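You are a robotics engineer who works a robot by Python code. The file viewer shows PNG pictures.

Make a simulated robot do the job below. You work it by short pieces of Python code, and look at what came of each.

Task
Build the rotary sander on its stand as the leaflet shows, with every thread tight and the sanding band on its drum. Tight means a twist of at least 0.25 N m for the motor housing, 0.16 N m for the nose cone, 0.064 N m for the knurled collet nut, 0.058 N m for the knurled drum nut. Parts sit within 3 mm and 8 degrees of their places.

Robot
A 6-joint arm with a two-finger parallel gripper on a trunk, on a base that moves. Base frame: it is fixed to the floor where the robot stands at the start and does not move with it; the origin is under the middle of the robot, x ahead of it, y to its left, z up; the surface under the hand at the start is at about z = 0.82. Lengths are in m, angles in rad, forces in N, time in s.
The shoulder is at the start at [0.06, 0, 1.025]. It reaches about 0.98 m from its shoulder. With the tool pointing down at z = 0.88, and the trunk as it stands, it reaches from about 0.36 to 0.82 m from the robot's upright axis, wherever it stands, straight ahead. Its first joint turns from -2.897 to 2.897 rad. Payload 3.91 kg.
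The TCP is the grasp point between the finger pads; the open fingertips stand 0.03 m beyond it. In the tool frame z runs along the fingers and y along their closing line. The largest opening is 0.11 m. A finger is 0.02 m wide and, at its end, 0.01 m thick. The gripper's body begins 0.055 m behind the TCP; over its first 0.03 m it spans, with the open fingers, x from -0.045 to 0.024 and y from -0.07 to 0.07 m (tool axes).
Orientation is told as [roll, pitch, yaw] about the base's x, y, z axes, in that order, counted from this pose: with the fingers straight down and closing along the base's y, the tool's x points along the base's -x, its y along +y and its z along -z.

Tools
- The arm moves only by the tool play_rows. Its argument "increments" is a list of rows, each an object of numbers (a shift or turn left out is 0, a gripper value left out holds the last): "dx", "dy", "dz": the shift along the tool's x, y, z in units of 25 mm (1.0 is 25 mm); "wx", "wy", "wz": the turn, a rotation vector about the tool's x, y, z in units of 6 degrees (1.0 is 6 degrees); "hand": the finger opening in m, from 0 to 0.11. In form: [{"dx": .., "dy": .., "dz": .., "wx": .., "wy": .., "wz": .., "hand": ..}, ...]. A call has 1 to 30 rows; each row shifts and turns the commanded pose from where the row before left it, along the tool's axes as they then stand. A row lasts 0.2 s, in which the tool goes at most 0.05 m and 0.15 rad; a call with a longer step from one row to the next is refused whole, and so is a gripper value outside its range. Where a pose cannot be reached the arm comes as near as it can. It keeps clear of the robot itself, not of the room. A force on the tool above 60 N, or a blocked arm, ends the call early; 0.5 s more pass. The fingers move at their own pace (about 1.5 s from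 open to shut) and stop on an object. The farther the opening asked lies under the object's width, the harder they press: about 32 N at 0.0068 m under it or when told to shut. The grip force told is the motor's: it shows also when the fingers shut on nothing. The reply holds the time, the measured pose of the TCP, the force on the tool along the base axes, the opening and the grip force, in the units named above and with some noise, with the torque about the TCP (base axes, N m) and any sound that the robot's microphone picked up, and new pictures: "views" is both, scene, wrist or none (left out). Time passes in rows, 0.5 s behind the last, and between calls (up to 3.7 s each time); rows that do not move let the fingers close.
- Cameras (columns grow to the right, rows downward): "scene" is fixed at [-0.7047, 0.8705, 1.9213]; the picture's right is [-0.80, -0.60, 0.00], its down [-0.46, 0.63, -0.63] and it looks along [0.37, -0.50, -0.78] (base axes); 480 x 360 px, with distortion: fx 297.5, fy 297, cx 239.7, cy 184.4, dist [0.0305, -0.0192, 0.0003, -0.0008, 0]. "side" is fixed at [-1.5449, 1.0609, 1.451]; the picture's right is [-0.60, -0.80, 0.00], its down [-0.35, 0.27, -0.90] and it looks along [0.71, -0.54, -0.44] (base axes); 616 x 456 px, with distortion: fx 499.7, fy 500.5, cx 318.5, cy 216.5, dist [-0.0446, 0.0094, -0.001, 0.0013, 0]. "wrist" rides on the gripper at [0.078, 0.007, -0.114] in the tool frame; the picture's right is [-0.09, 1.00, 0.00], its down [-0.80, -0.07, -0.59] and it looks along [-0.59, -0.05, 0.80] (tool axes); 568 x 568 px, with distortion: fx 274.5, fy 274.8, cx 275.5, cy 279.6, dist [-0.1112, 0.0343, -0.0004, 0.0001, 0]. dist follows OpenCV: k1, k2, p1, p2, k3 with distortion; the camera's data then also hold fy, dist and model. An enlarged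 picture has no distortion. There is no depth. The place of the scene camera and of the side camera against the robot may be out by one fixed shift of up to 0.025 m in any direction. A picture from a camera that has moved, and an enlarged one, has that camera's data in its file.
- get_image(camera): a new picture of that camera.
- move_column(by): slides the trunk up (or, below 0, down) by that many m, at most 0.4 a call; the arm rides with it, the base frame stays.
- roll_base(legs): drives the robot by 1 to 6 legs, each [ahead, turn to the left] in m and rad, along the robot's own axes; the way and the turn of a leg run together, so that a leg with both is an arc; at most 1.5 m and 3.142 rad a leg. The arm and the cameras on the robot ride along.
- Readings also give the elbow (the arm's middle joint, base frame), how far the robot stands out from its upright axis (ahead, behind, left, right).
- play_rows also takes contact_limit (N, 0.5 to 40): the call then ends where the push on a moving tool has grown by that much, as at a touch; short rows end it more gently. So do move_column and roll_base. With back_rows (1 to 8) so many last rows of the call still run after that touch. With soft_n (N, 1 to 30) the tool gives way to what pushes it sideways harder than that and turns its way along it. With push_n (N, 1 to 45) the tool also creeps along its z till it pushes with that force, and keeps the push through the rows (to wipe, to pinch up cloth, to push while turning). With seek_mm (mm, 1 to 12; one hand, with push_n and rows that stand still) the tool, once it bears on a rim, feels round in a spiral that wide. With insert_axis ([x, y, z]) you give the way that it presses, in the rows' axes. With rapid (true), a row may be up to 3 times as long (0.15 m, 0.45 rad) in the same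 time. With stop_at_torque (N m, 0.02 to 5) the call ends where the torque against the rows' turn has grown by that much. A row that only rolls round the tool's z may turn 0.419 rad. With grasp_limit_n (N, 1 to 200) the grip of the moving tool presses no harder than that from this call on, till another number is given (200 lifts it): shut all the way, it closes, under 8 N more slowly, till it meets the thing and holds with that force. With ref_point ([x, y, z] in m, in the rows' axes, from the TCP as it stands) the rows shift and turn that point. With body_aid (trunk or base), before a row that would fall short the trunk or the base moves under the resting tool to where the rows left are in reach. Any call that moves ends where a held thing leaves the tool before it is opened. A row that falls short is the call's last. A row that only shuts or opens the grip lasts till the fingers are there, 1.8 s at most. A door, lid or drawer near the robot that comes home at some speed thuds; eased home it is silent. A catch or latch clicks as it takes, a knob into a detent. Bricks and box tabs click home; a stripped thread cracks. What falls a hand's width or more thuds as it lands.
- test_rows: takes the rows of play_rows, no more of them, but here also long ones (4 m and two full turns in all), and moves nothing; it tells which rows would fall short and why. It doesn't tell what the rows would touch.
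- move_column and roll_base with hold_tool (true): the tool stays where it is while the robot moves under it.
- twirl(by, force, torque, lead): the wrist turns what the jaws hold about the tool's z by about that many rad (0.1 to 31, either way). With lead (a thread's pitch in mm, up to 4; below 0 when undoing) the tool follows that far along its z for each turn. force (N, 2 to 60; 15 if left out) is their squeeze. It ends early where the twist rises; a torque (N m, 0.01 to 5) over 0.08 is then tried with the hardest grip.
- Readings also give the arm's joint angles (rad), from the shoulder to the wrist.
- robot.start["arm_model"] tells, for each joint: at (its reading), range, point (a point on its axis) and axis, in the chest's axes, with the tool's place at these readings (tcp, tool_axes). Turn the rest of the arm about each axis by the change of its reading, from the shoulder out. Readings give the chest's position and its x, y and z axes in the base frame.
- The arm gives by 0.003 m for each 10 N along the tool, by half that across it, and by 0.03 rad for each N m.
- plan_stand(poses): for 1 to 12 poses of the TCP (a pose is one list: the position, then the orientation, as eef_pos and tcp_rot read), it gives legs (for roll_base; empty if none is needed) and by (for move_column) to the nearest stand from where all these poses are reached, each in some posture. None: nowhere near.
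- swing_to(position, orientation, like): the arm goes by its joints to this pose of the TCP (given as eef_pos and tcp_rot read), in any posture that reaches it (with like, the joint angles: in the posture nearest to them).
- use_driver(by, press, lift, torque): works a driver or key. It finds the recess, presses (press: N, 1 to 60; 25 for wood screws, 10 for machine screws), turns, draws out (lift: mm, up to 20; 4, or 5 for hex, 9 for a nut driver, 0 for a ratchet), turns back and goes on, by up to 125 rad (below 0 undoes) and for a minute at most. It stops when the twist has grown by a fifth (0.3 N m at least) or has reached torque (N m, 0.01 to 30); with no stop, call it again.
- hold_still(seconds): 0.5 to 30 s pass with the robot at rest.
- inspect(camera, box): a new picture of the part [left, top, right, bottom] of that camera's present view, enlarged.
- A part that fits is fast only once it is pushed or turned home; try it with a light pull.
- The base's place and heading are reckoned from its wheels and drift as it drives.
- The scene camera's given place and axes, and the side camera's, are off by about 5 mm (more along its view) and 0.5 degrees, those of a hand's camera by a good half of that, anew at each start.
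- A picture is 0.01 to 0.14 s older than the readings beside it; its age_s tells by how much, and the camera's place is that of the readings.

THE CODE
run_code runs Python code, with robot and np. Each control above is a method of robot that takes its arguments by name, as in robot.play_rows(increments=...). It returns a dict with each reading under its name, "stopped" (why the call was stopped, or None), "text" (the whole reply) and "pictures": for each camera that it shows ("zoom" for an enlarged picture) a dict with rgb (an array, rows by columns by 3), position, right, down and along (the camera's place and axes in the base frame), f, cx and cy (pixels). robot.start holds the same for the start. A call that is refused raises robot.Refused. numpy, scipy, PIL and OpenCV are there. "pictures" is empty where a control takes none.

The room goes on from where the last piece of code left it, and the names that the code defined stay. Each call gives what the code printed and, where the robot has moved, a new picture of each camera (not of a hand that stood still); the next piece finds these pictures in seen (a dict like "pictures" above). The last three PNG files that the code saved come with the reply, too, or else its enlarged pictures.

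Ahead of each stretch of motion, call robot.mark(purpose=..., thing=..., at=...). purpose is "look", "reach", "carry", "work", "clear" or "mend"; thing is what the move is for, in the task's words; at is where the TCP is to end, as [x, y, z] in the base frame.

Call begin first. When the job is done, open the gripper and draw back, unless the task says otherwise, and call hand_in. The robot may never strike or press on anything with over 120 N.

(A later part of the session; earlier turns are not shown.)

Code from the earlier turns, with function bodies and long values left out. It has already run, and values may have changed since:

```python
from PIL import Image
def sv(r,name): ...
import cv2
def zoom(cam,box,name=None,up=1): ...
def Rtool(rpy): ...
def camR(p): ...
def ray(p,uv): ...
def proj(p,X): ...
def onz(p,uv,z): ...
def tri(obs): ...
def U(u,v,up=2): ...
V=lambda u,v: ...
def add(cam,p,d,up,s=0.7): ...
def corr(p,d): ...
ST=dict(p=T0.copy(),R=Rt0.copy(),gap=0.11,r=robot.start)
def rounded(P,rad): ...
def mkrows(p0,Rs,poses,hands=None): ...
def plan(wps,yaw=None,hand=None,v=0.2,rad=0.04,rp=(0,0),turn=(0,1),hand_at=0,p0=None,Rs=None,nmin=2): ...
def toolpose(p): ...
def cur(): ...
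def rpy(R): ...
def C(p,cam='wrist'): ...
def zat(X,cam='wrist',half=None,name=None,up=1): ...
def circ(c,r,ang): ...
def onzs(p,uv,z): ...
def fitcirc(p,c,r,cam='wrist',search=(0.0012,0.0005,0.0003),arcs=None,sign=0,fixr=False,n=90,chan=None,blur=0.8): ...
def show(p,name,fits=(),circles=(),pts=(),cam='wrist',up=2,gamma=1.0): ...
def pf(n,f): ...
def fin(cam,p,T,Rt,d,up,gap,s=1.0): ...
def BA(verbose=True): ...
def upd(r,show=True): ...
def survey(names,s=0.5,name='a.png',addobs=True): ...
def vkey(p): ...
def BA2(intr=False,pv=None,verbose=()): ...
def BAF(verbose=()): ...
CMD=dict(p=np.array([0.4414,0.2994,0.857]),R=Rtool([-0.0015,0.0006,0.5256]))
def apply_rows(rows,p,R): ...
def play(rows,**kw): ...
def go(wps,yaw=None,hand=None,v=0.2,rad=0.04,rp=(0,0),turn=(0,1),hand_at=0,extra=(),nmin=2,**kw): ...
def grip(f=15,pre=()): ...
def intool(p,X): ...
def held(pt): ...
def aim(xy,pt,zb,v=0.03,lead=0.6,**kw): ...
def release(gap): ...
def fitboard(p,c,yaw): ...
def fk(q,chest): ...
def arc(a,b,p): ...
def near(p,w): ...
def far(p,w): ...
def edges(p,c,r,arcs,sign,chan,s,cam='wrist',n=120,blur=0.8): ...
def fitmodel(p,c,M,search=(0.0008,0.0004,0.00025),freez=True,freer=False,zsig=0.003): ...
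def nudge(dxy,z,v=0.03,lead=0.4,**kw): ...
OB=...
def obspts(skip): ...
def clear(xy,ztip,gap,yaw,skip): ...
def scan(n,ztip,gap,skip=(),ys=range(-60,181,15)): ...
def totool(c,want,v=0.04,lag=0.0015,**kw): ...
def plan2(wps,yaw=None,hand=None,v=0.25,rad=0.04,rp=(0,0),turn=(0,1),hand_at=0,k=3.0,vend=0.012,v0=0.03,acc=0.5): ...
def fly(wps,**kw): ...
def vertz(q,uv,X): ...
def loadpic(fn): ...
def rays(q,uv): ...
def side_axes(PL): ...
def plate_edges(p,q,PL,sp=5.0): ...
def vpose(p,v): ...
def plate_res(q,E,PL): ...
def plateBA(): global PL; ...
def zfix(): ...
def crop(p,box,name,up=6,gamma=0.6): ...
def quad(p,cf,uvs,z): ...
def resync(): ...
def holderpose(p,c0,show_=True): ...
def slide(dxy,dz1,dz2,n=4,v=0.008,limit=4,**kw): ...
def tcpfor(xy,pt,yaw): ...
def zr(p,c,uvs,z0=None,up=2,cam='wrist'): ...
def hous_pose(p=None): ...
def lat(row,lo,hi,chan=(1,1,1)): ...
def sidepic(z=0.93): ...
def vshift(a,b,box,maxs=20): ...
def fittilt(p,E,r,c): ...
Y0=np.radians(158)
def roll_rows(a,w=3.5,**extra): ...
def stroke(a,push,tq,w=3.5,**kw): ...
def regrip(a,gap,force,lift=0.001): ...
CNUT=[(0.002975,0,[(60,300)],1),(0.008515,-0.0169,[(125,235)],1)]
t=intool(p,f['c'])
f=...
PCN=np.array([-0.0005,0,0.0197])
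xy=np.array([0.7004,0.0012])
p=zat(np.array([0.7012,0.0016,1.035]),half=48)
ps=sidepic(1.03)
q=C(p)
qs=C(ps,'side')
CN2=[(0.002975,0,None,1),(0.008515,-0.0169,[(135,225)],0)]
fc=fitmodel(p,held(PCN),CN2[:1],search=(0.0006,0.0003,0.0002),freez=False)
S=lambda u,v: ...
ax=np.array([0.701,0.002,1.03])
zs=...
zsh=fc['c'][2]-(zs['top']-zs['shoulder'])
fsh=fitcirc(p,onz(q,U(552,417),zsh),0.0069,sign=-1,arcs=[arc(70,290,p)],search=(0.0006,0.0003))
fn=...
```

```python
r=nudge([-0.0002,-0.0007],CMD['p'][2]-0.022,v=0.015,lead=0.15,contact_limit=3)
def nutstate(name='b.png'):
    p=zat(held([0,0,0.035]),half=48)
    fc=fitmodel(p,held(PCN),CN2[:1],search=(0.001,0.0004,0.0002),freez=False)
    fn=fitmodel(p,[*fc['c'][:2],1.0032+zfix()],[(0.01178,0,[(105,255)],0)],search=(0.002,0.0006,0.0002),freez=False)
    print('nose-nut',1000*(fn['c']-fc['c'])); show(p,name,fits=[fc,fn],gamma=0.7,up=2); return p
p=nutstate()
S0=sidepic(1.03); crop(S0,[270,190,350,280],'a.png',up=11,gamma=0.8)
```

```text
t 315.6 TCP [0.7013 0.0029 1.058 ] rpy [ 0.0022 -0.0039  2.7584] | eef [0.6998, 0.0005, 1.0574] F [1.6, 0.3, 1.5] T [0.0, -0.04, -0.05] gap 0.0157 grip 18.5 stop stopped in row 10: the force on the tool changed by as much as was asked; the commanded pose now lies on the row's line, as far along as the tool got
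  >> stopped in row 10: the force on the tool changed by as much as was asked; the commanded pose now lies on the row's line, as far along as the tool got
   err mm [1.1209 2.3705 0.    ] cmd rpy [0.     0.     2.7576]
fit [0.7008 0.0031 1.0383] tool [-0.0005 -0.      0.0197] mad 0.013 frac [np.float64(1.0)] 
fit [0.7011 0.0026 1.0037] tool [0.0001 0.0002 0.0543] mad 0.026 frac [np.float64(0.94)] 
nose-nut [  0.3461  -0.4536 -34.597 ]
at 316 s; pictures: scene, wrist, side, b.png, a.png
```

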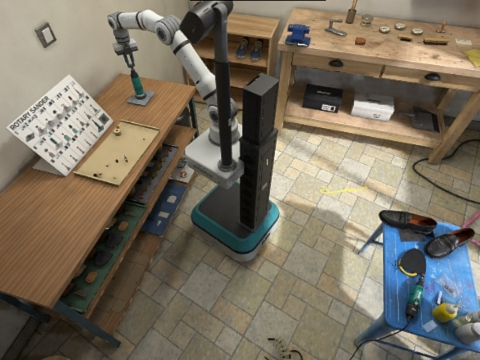

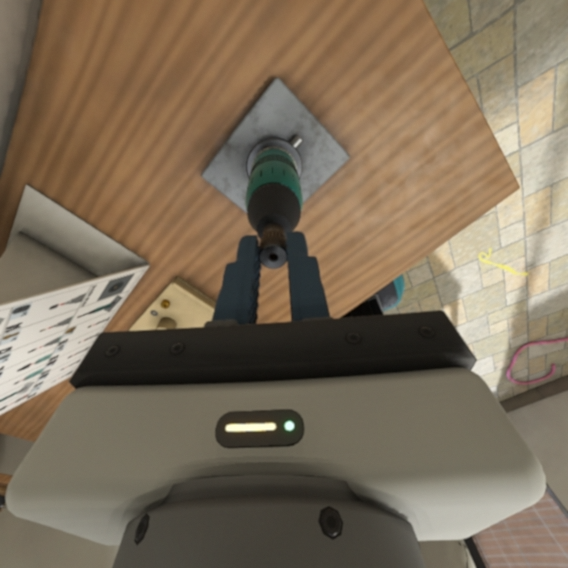

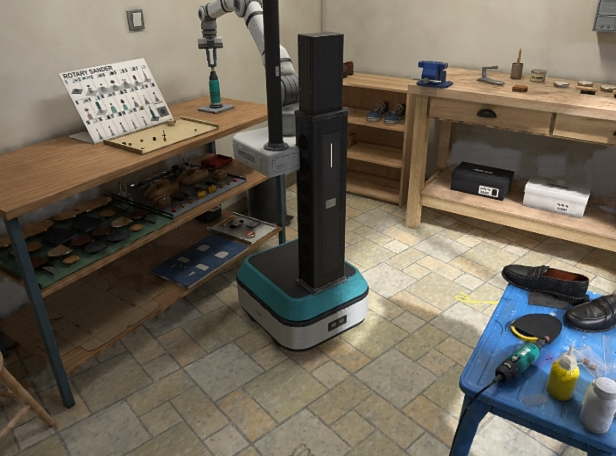

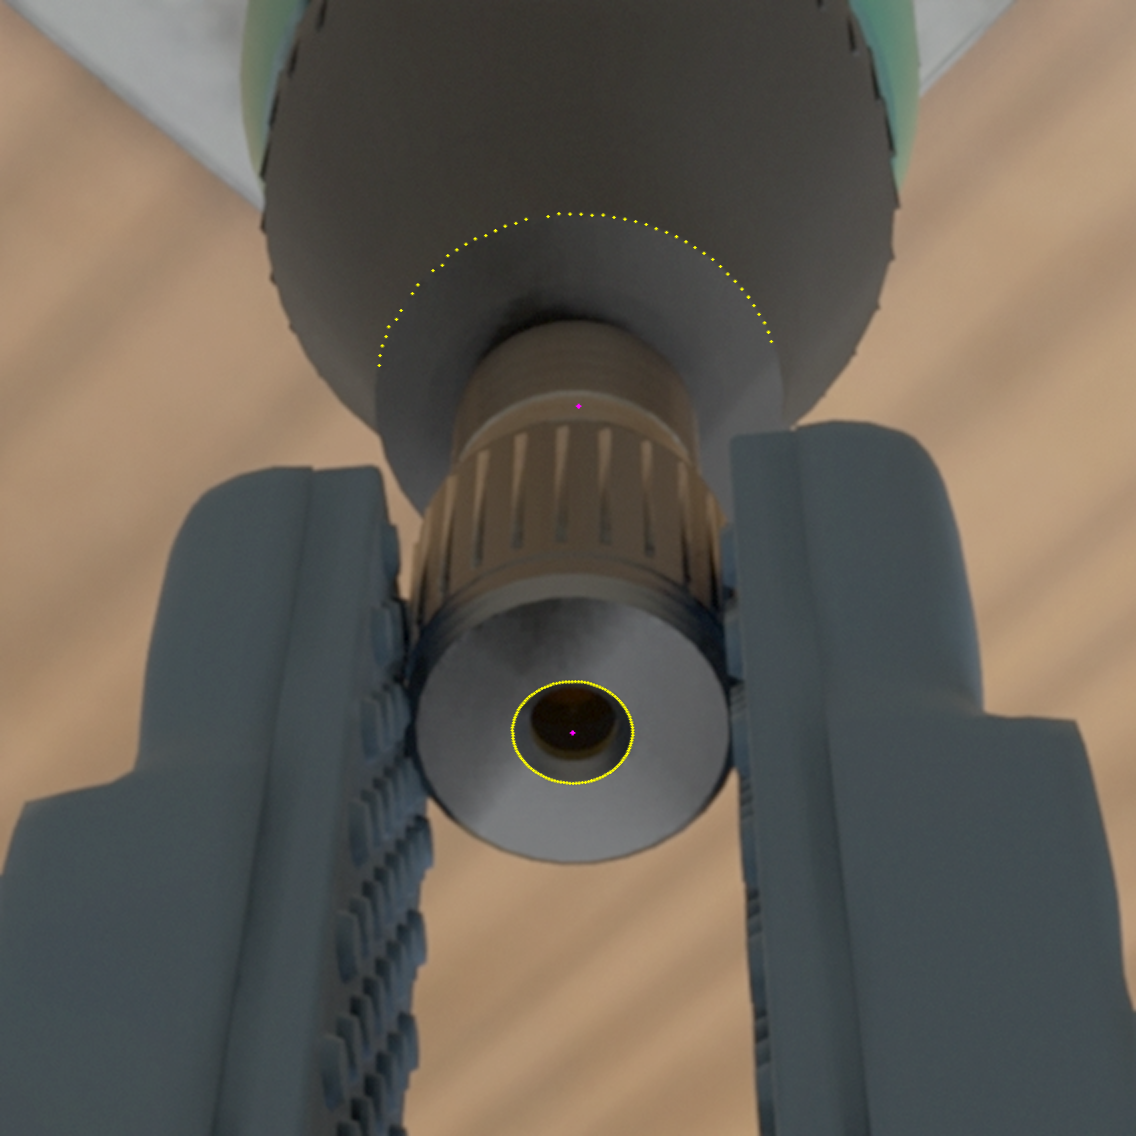

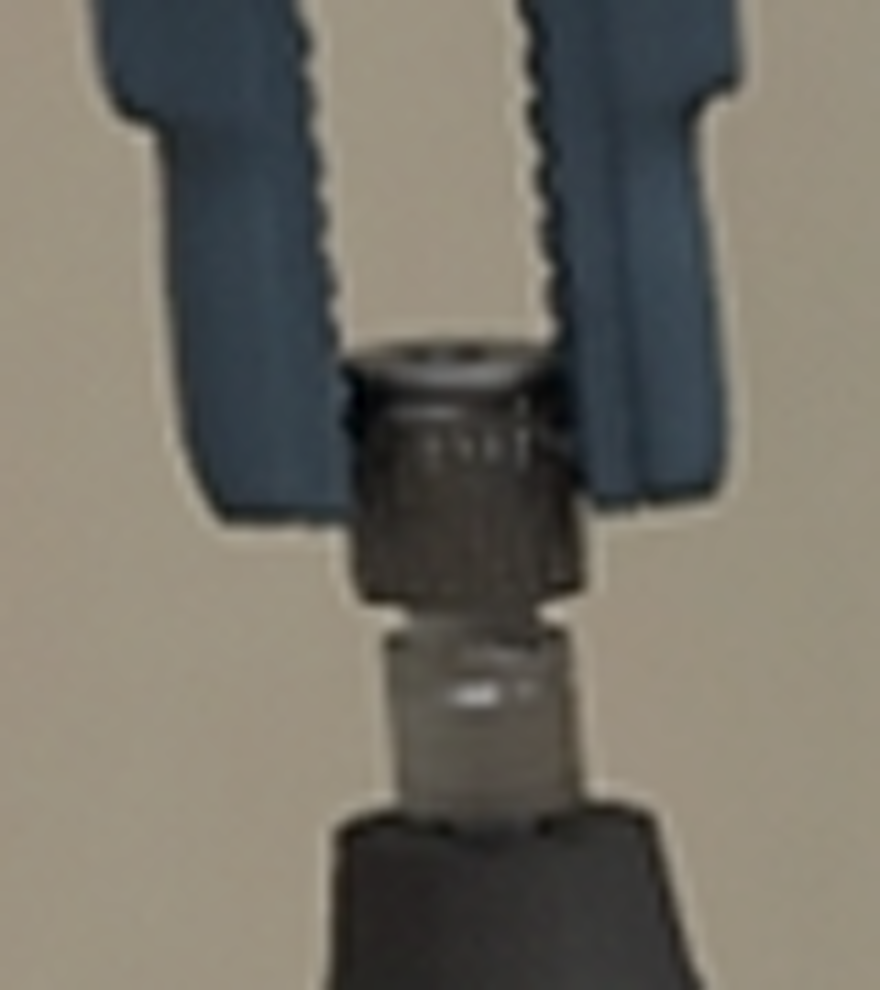

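```python
robot.mark(purpose='work',thing='collet nut',at=[0.7008,0.0018,1.055])
r=stroke(5.5,3,0.07)
p=nutstate()
S1=sidepic(1.03); crop(S1,[270,190,350,280],'a.png',up=11,gamma=0.8)
```

```text
t 319.6 TCP [0.7011 0.0031 1.0566] rpy [-0.0006 -0.0027 -2.7443] | eef [0.7004, 0.0007, 1.0575] F [0.5, -0.4, 2.9] T [-0.01, 0.05, 0.0] gap 0.0157 grip 18.8 stop None
fit [0.7006 0.0029 1.0369] tool [-0.0005 -0.      0.0197] mad 0.032 frac [np.float64(1.0)] 
fit [0.7003 0.0022 1.003 ] tool [-0.001   0.0006  0.0537] mad 0.033 frac [np.float64(0.94)] 
nose-nut [ -0.2938  -0.7343 -33.959 ]
at 320 s; pictures: scene, wrist, side, b.png, a.png
```

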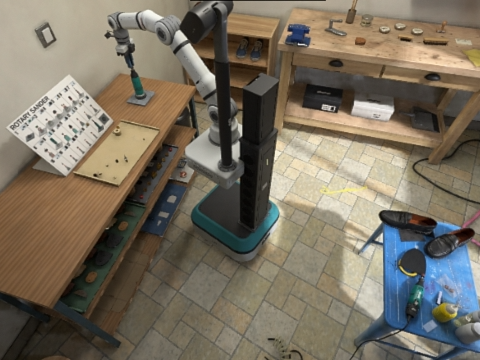

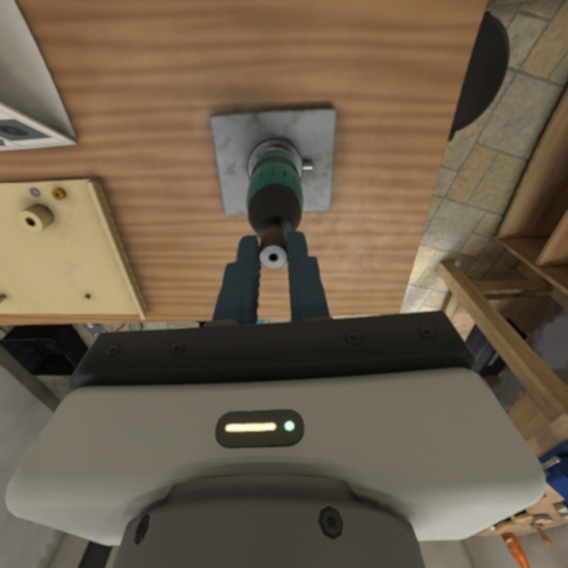

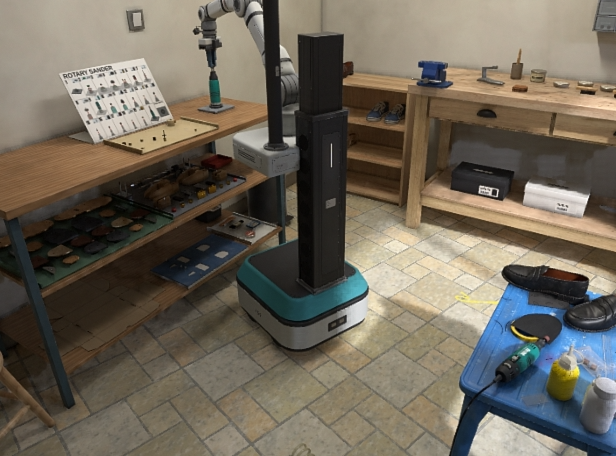

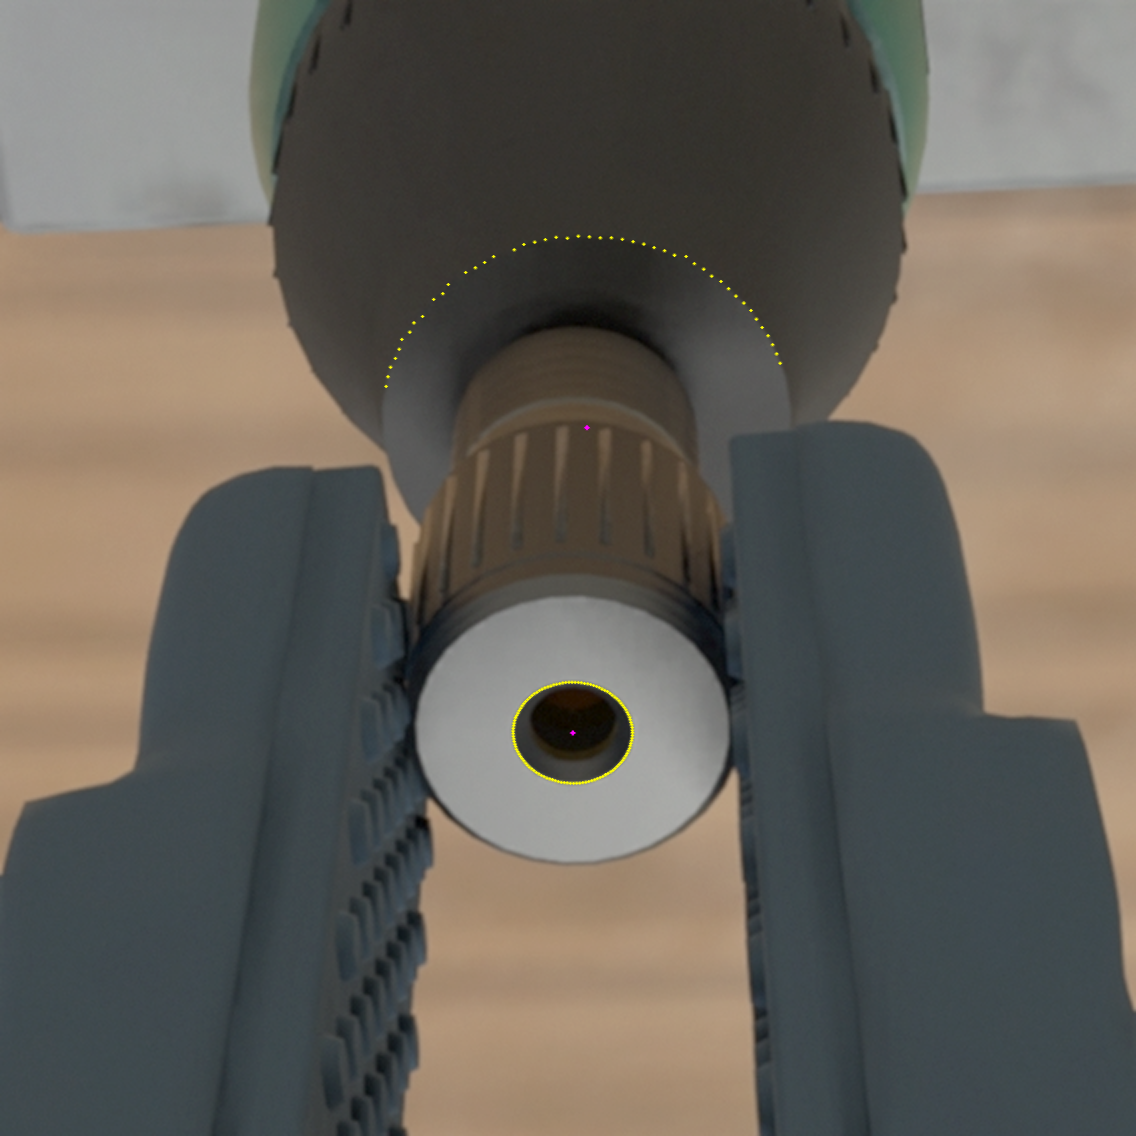

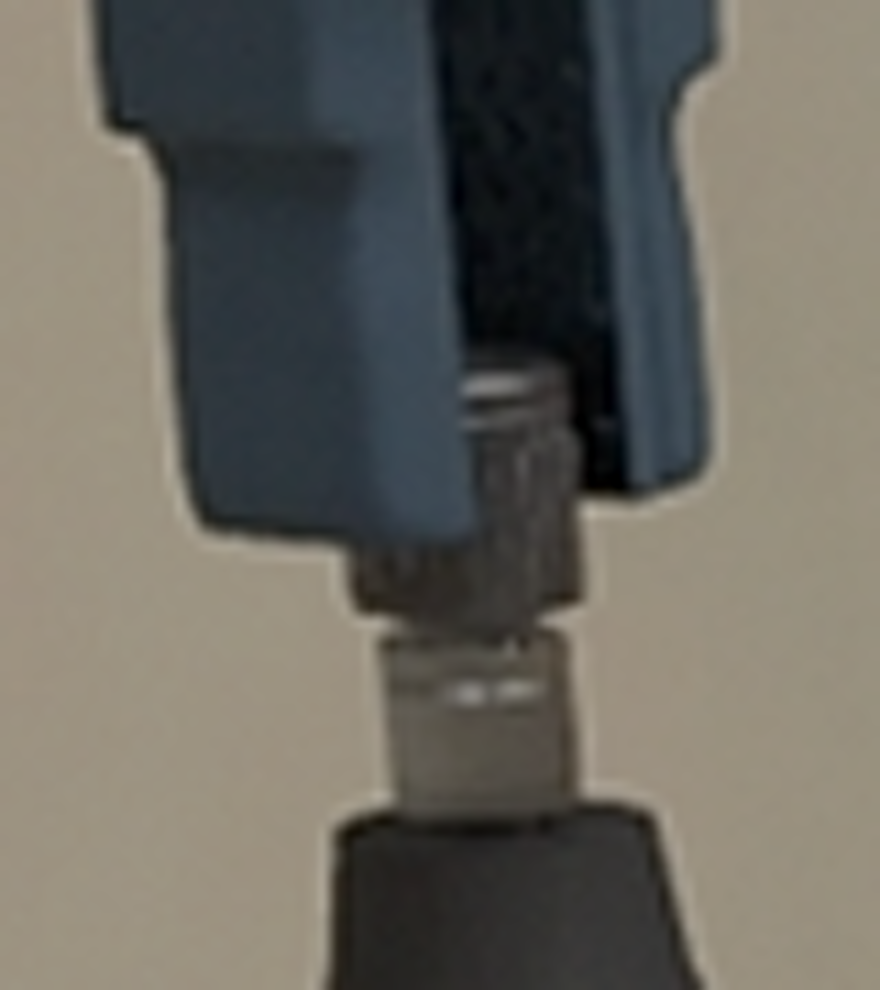

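```python
r=regrip(5.5,0.025,18,lift=0.0008)
p=nutstate('c.png')
if abs(r['finger_gap']-0.0158)<0.0012:
    r=stroke(5.3,2.5,0.06,w=3.0)
p=nutstate()
S2=sidepic(1.03); crop(S2,[270,190,350,280],'a.png',up=11,gamma=0.8)
```

```text
t 325.6 TCP [0.7015 0.0032 1.0559] rpy [ 0.0066 -0.0047  2.7554] | eef [0.7001, 0.0025, 1.0574] F [-0.3, -1.3, 0.3] T [-0.07, -0.06, 0.01] gap 0.016 grip 19.1 stop None
  >> mean force: [0.21, -0.34, 0.1]
   err mm [ 1.2548  2.6541 -0.5899] cmd rpy [0.     0.     2.7576]
fit [0.701  0.0033 1.0362] tool [-0.0004 -0.0001  0.0197] mad 0.009 frac [np.float64(1.0)] 
fit [0.7013 0.0012 1.0027] tool [0.0009 0.0015 0.0533] mad 0.023 frac [np.float64(0.98)] 
nose-nut [  0.315   -2.106  -33.5656]
t 329.9 TCP [0.7001 0.0034 1.0544] rpy [ 0.0028  0.0015 -2.5457] | eef [0.6995, 0.0021, 1.0554] F [1.1, -0.8, 2.9] T [-0.09, -0.08, 0.02] gap 0.016 grip 18.8 stop None
fit [0.6997 0.0032 1.0347] tool [-0.0005 -0.0001  0.0197] mad 0.010 frac [np.float64(1.0)] 
fit [0.7008 0.0017 1.0029] tool [-0.0005  0.0017  0.0515] mad 0.027 frac [np.float64(0.92)] 
nose-nut [  1.0961  -1.5214 -31.7828]
at 330 s; pictures: scene, wrist, side, c.png, b.png, a.png
```

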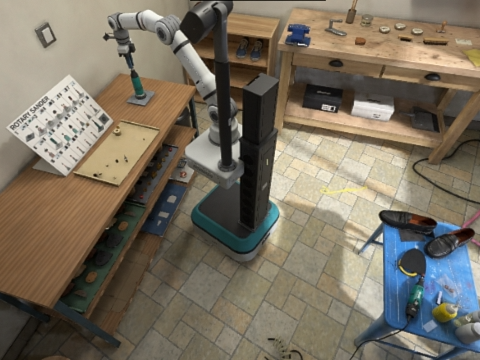

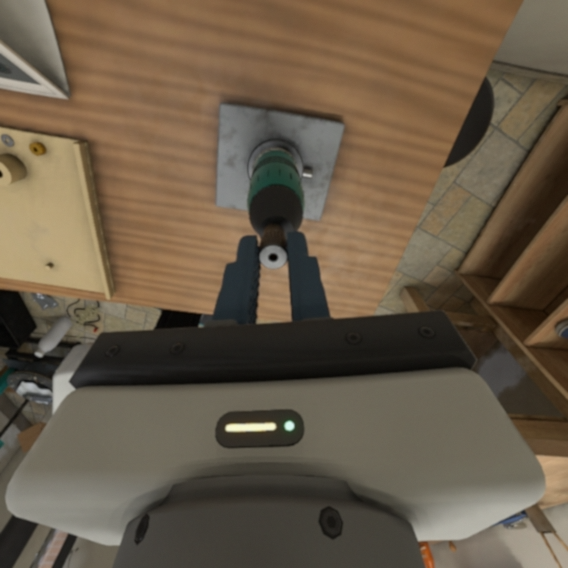

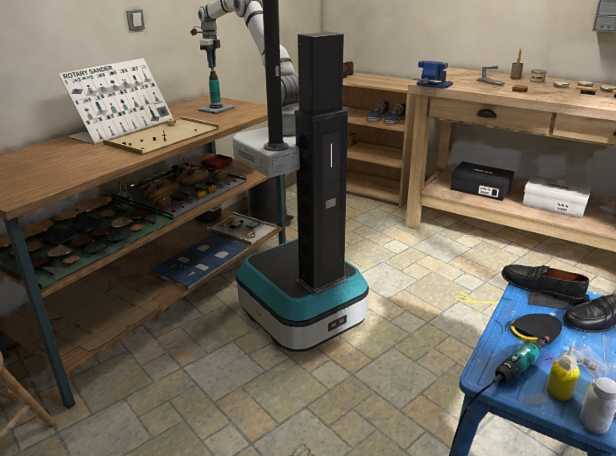

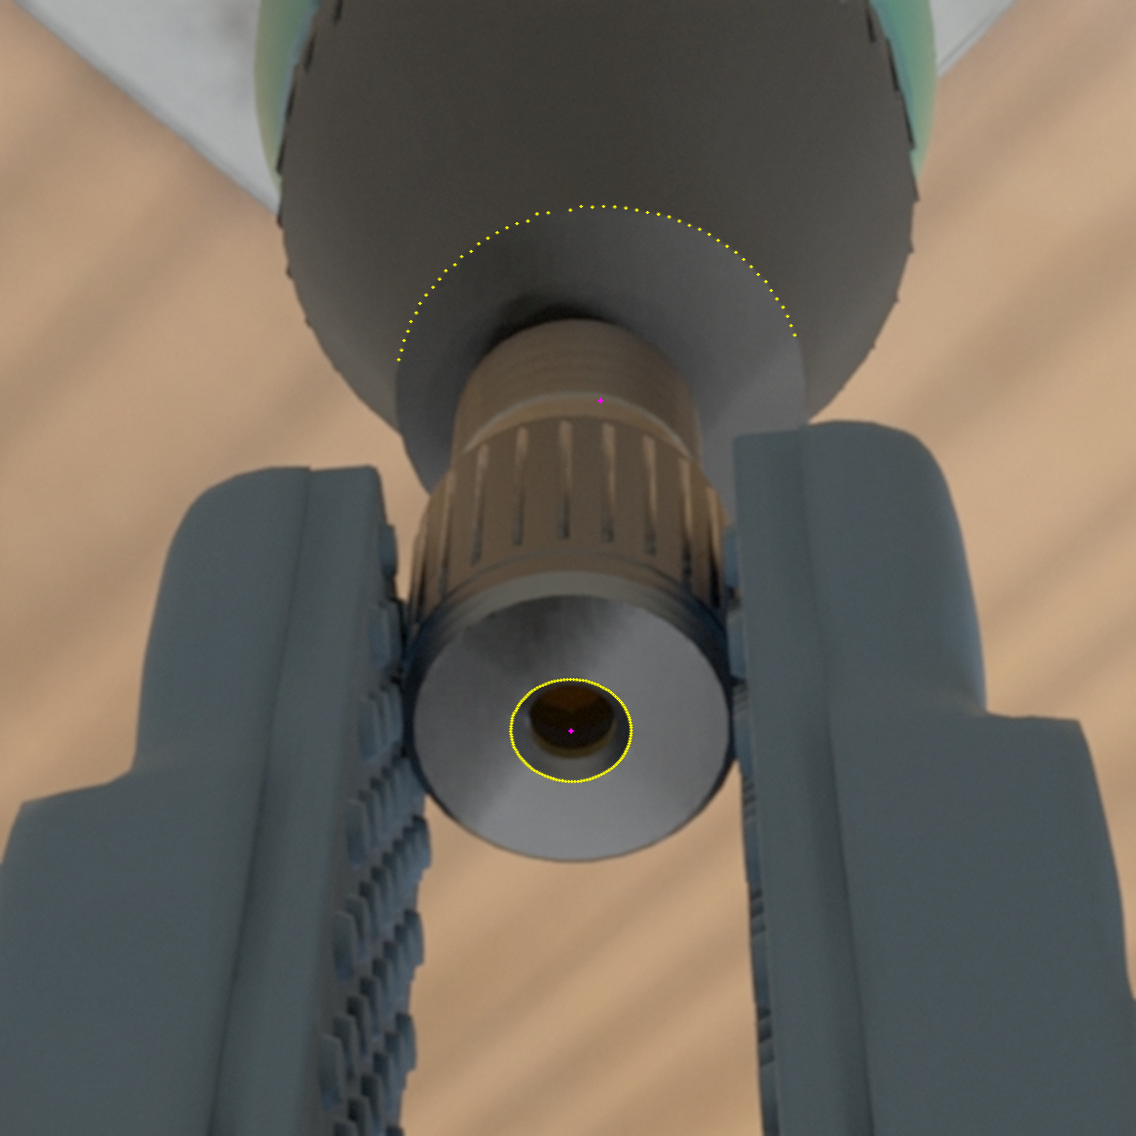

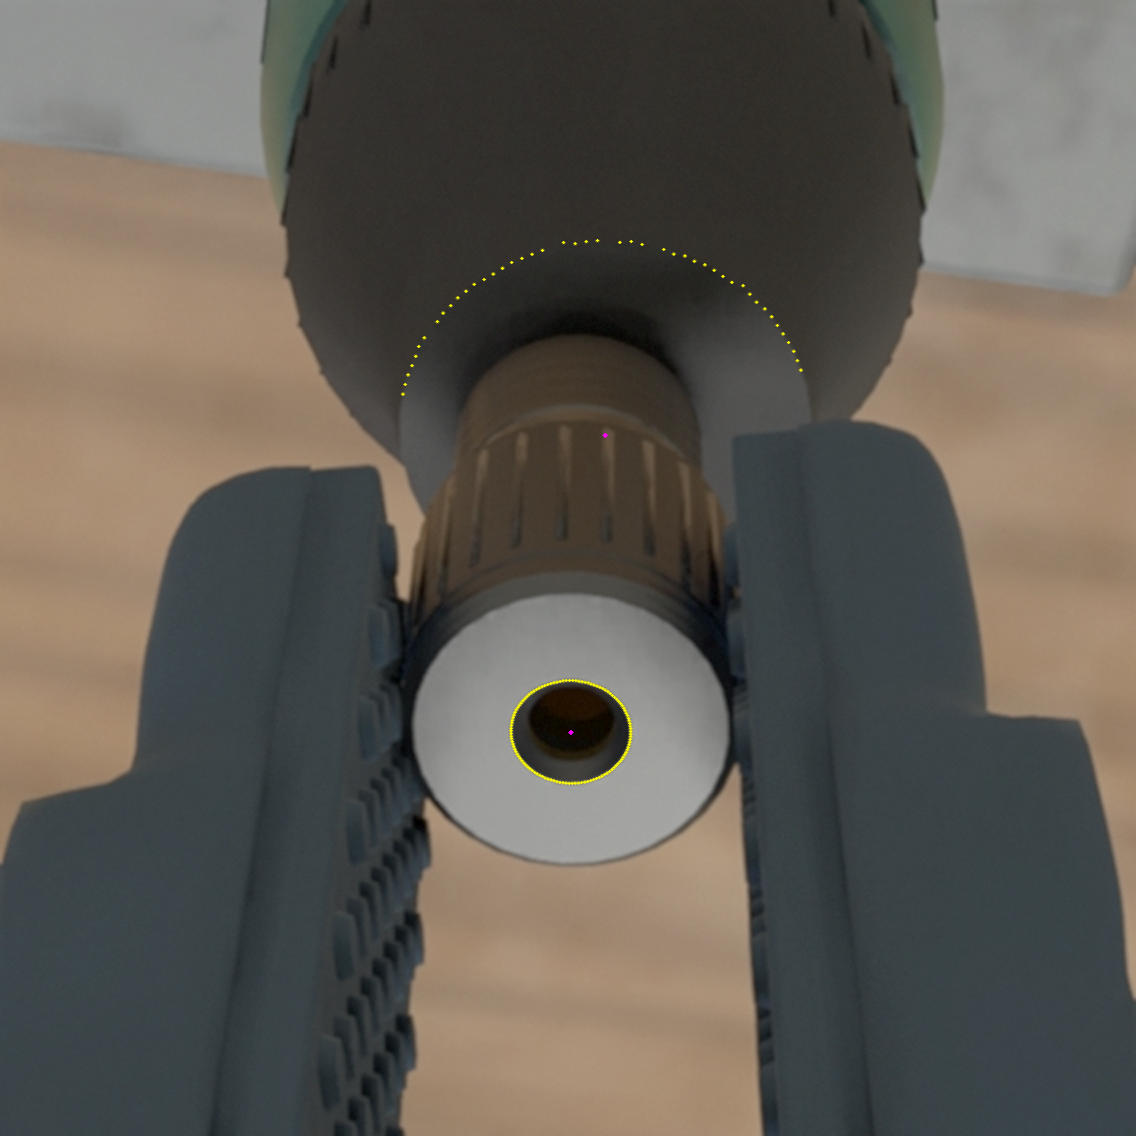

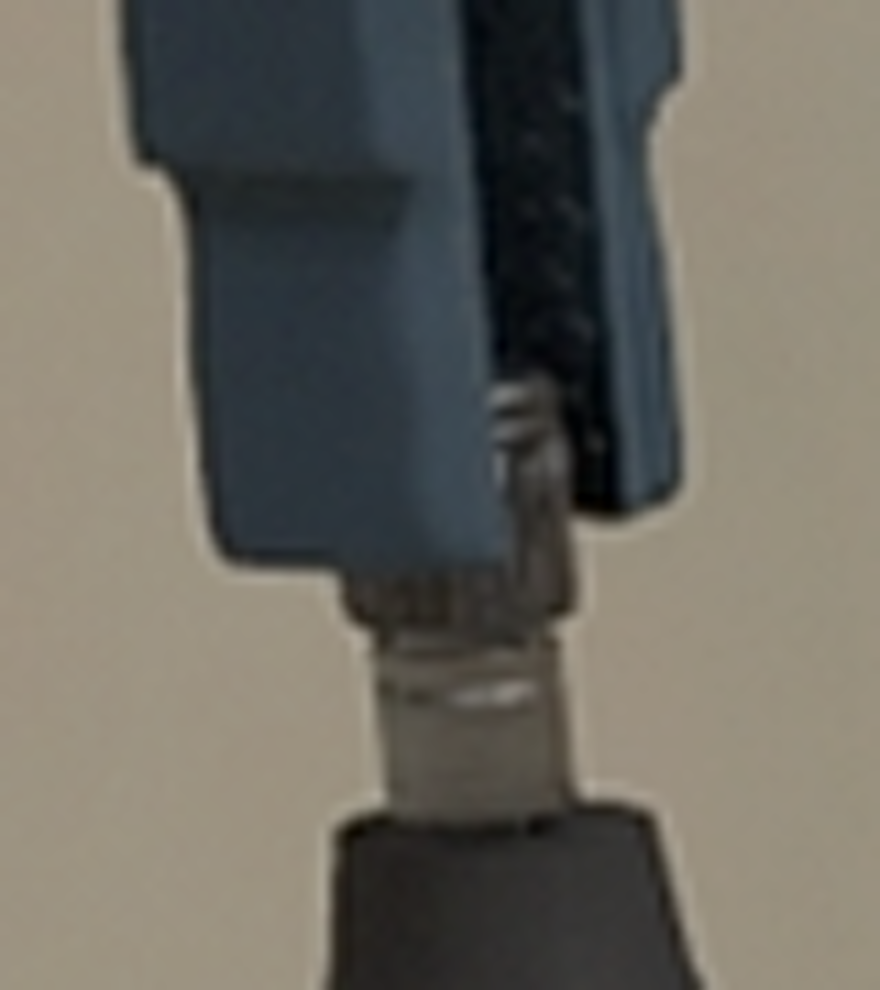

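```python
def backswing(a,gap,dxy,lift):
    R=CMD['R']; p0=CMD['p']; d=R.T@np.array([dxy[0],dxy[1],0])/0.025
    rows=[dict(dz=-lift/0.025),dict(hand=gap)]+roll_rows(-a,3.95)
    rows[2].update(dx=float(d[0]),dy=float(d[1])); rows[2]['wz']=max(rows[2]['wz'],-1.4)
    return play(rows)
r=backswing(2.6,0.025,[0.0003,-0.0009],0.0008)
p=zat(held([0,0,0.035]),half=48)
fn=fitmodel(p,[*ST['p'][:2],1.0032+zfix()],[(0.01178,0,[(105,255)],0)],search=(0.002,0.0006,0.0002),freez=False); print('nose-TCP',1000*(fn['c']-ST['p']))
show(p,'b.png',fits=[fn],gamma=0.7)
```

```text
t 333.6 TCP [0.7002 0.0011 1.0532] rpy [0.0011 0.0001 0.0571] | eef [0.6994, -0.0007, 1.054] F [0.4, 0.3, 0.1] T [0.0, 0.0, -0.01] gap 0.0252 grip 0.1 stop None
   err mm [-0.2529  1.5066 -1.232 ] cmd rpy [0.     0.     0.0576]
fit [0.7003 0.0011 1.003 ] tool [-0.     -0.0001  0.0502] mad 0.015 frac [np.float64(1.0)] 
nose-TCP [  0.0223  -0.009  -50.1924]
at 334 s; pictures: scene, wrist, side, b.png
```

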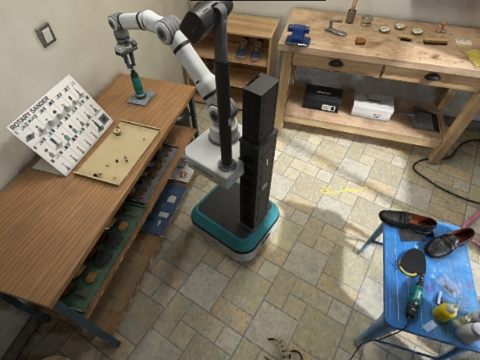

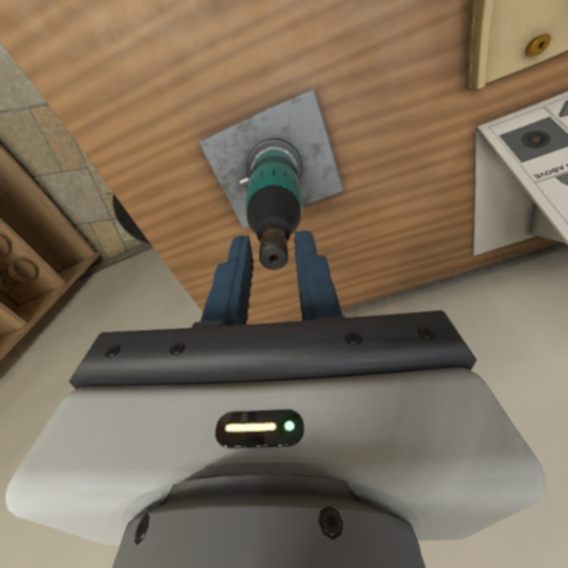

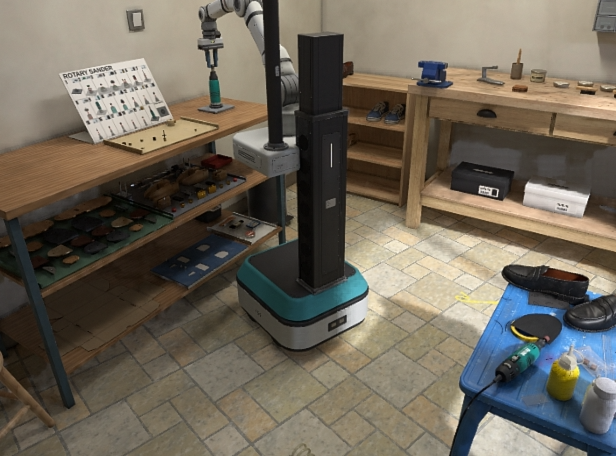

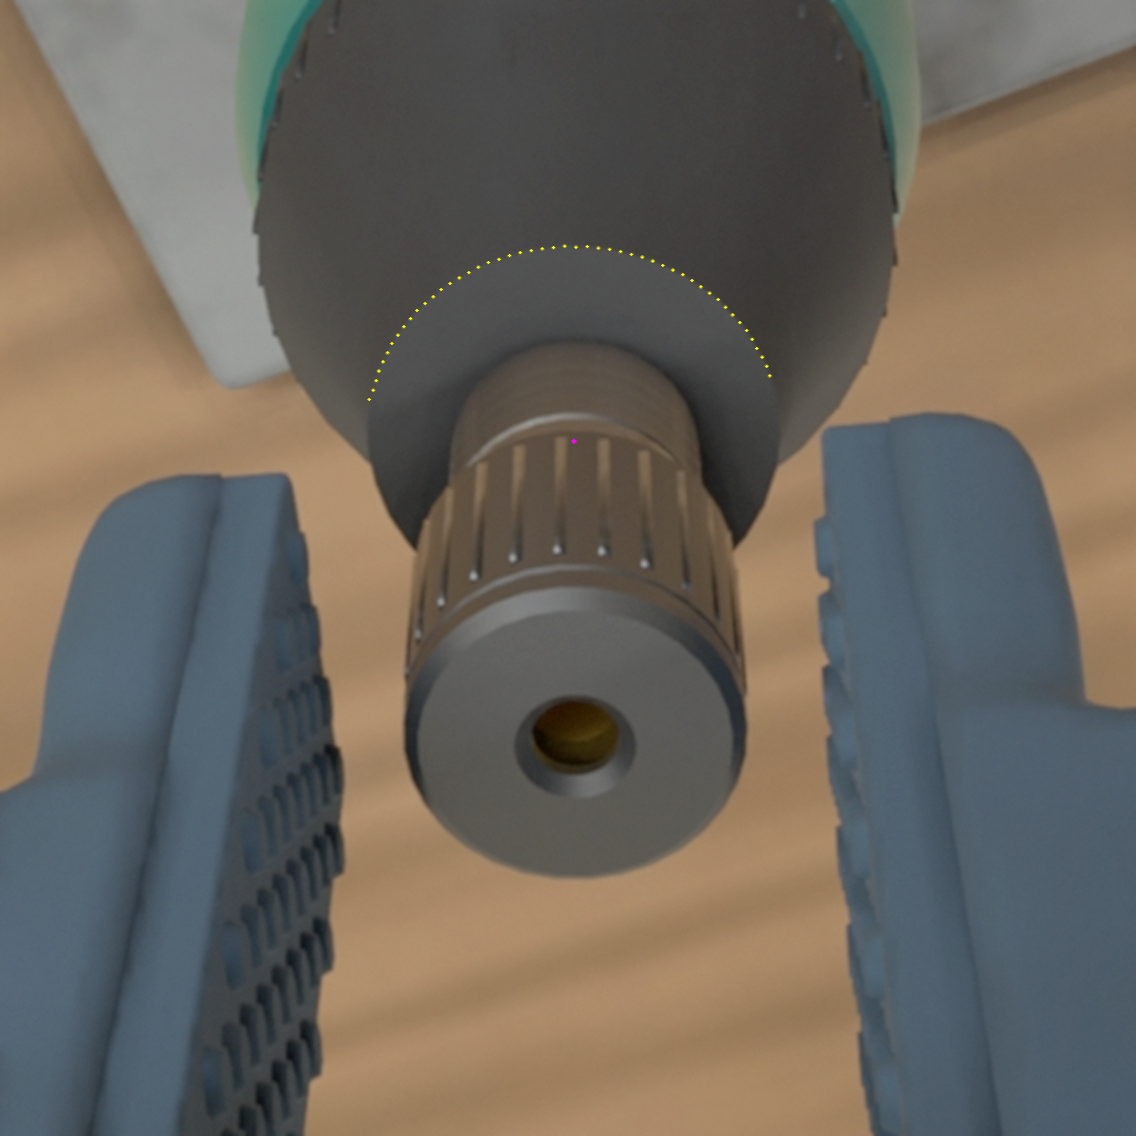

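```python
r=robot.twirl(by=9,force=18,torque=0.10,lead=1.0); upd(r); print(r['tcp_rot'])
p=zat(held([0,0,0.035]),half=48); show(p,'b.png',gamma=0.7)
S3=sidepic(1.03); crop(S3,[270,190,350,280],'a.png',up=11,gamma=0.8)
```

```text
t 368.8 TCP [0.6999 0.0012 1.0518] rpy [-0.0011  0.0041  0.4742] | eef [0.7003, -0.0007, 1.0524] F [0.5, -0.3, 0.9] T [-0.03, 0.0, -0.02] gap 0.0264 grip 0.3 stop None
  >> mean force: [-0.03, -0.09, 0.29]
  >> fingers rolled: 9.006
  >> strokes: 5
[-0.002, 0.006, 0.473]
at 369 s; pictures: scene, wrist, side, b.png, a.png
```

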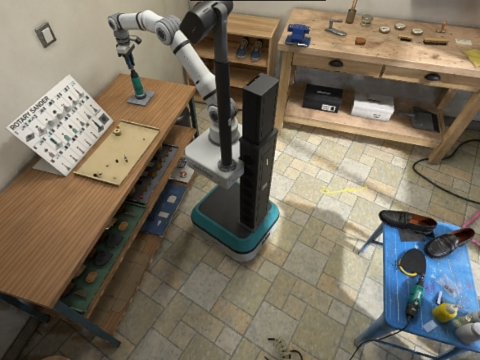

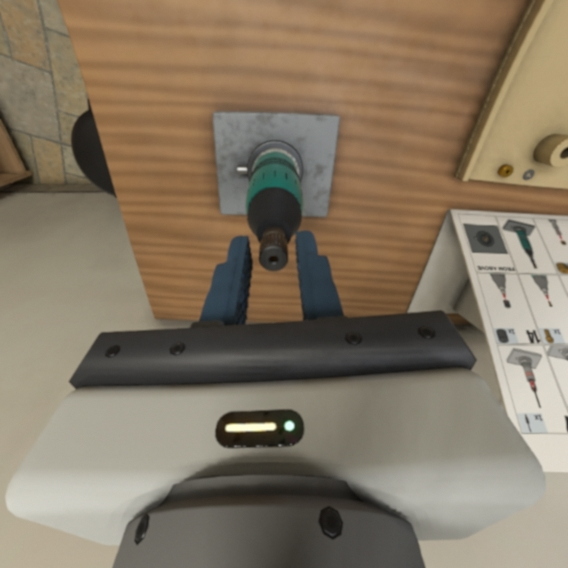

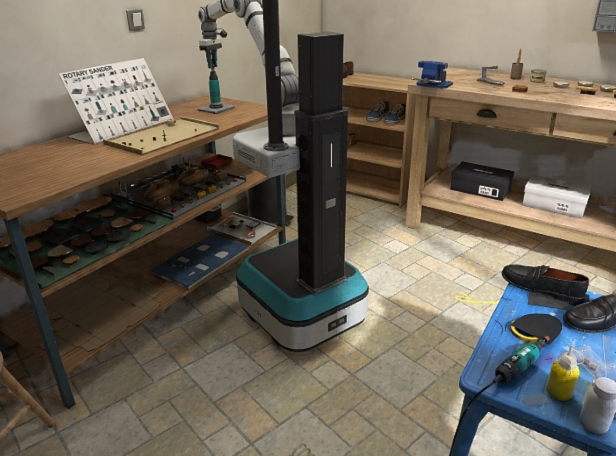

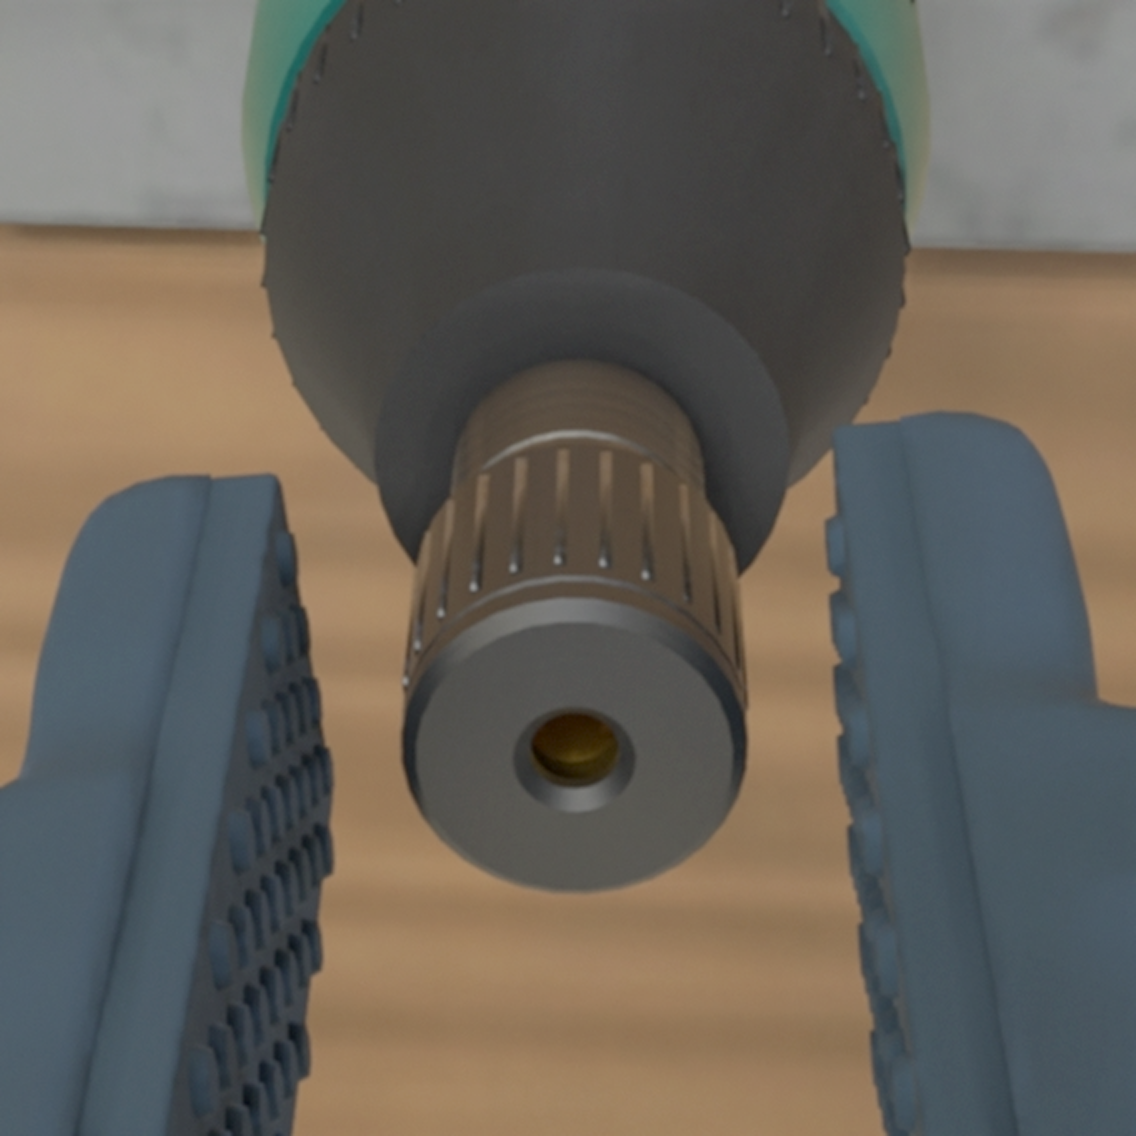

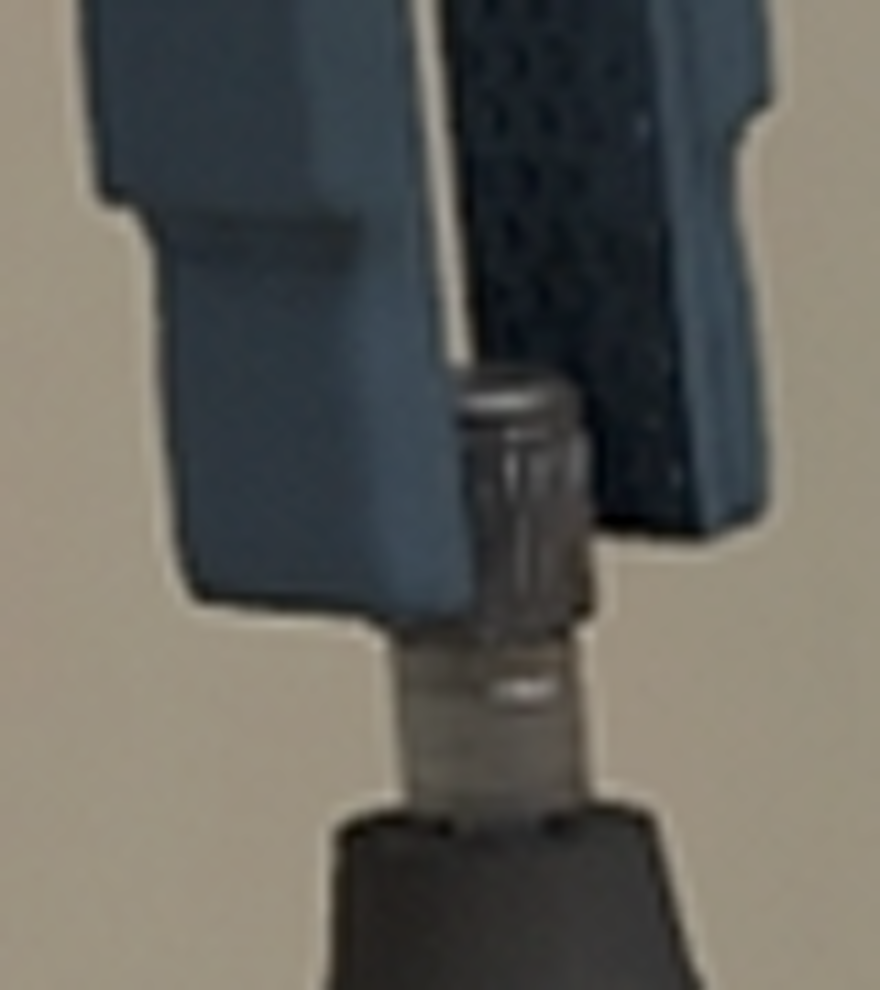

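```python
print(r['text'])
crop(p,[205,150,375,300],'b.png',up=7,gamma=0.7)
W=[]
for S_ in (S0,S1,S2,S3):
    W.append(cv2.resize((255*(S_['rgb'][215:275,292:336]/255.)**0.7).astype(np.uint8),None,fx=8,fy=8,interpolation=cv2.INTER_CUBIC))
Image.fromarray(np.hstack(W)).save('a.png')
fc=fitmodel(p,held([-0.0004,0,0.018]),[(0.002975,0,None,0),(0.0077,0,None,0)],search=(0.001,0.0004,0.0002),freez=True,zsig=0.02,freer=False)
fn=fitmodel(p,[*fc['c'][:2],1.0032+zfix()],[(0.01178,0,[(75,285)],0)],search=(0.002,0.0006,0.0002),freez=True,zsig=0.02)
print(fc['c']-fn['c']); show(p,'c.png',fits=[fc,fn],gamma=0.7,up=1.5)
```

```text
time: 368.8
eef_pos: [0.7003, -0.0007, 1.0524]
tcp_rot: [-0.002, 0.006, 0.473]
wrist_force: [0.5, -0.3, 0.9]
mean force: [-0.03, -0.09, 0.29]
ft_torque: [-0.03, 0.0, -0.02]
finger_gap: 0.0264
grip_force: 0.3
joint angles: [-0.002, 0.654, 0.0, 1.183, -0.005, 1.309, -0.471]
elbow: [0.3338, -0.0034, 1.3196]
trunk travel left (down, up): [-0.45, 0.16]
robot x, y, heading: [0.0005, -0.0013, 0.003]
stands out: [0.747, 0.26, 0.263, 0.263]
chest position: [0.0002, -0.0005, 1.0244]
chest axes: [[1.0, 0.0, -0.0002], [0.0, 1.0, 0.0], [0.0002, 0.0, 1.0]]
fingers rolled: 9.006
strokes: 5
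fit [0.6999 0.0013 1.0352] tool [-0.0001  0.0001  0.0166] mad 0.013 frac [np.float64(0.98), np.float64(0.77)] 
fit [0.7003 0.0017 1.0028] tool [-0.0008  0.0003  0.049 ] mad 0.019 frac [np.float64(0.93)] 
[-0.0004 -0.0004  0.0325]
at 369 s; pictures: b.png, a.png, c.png
```

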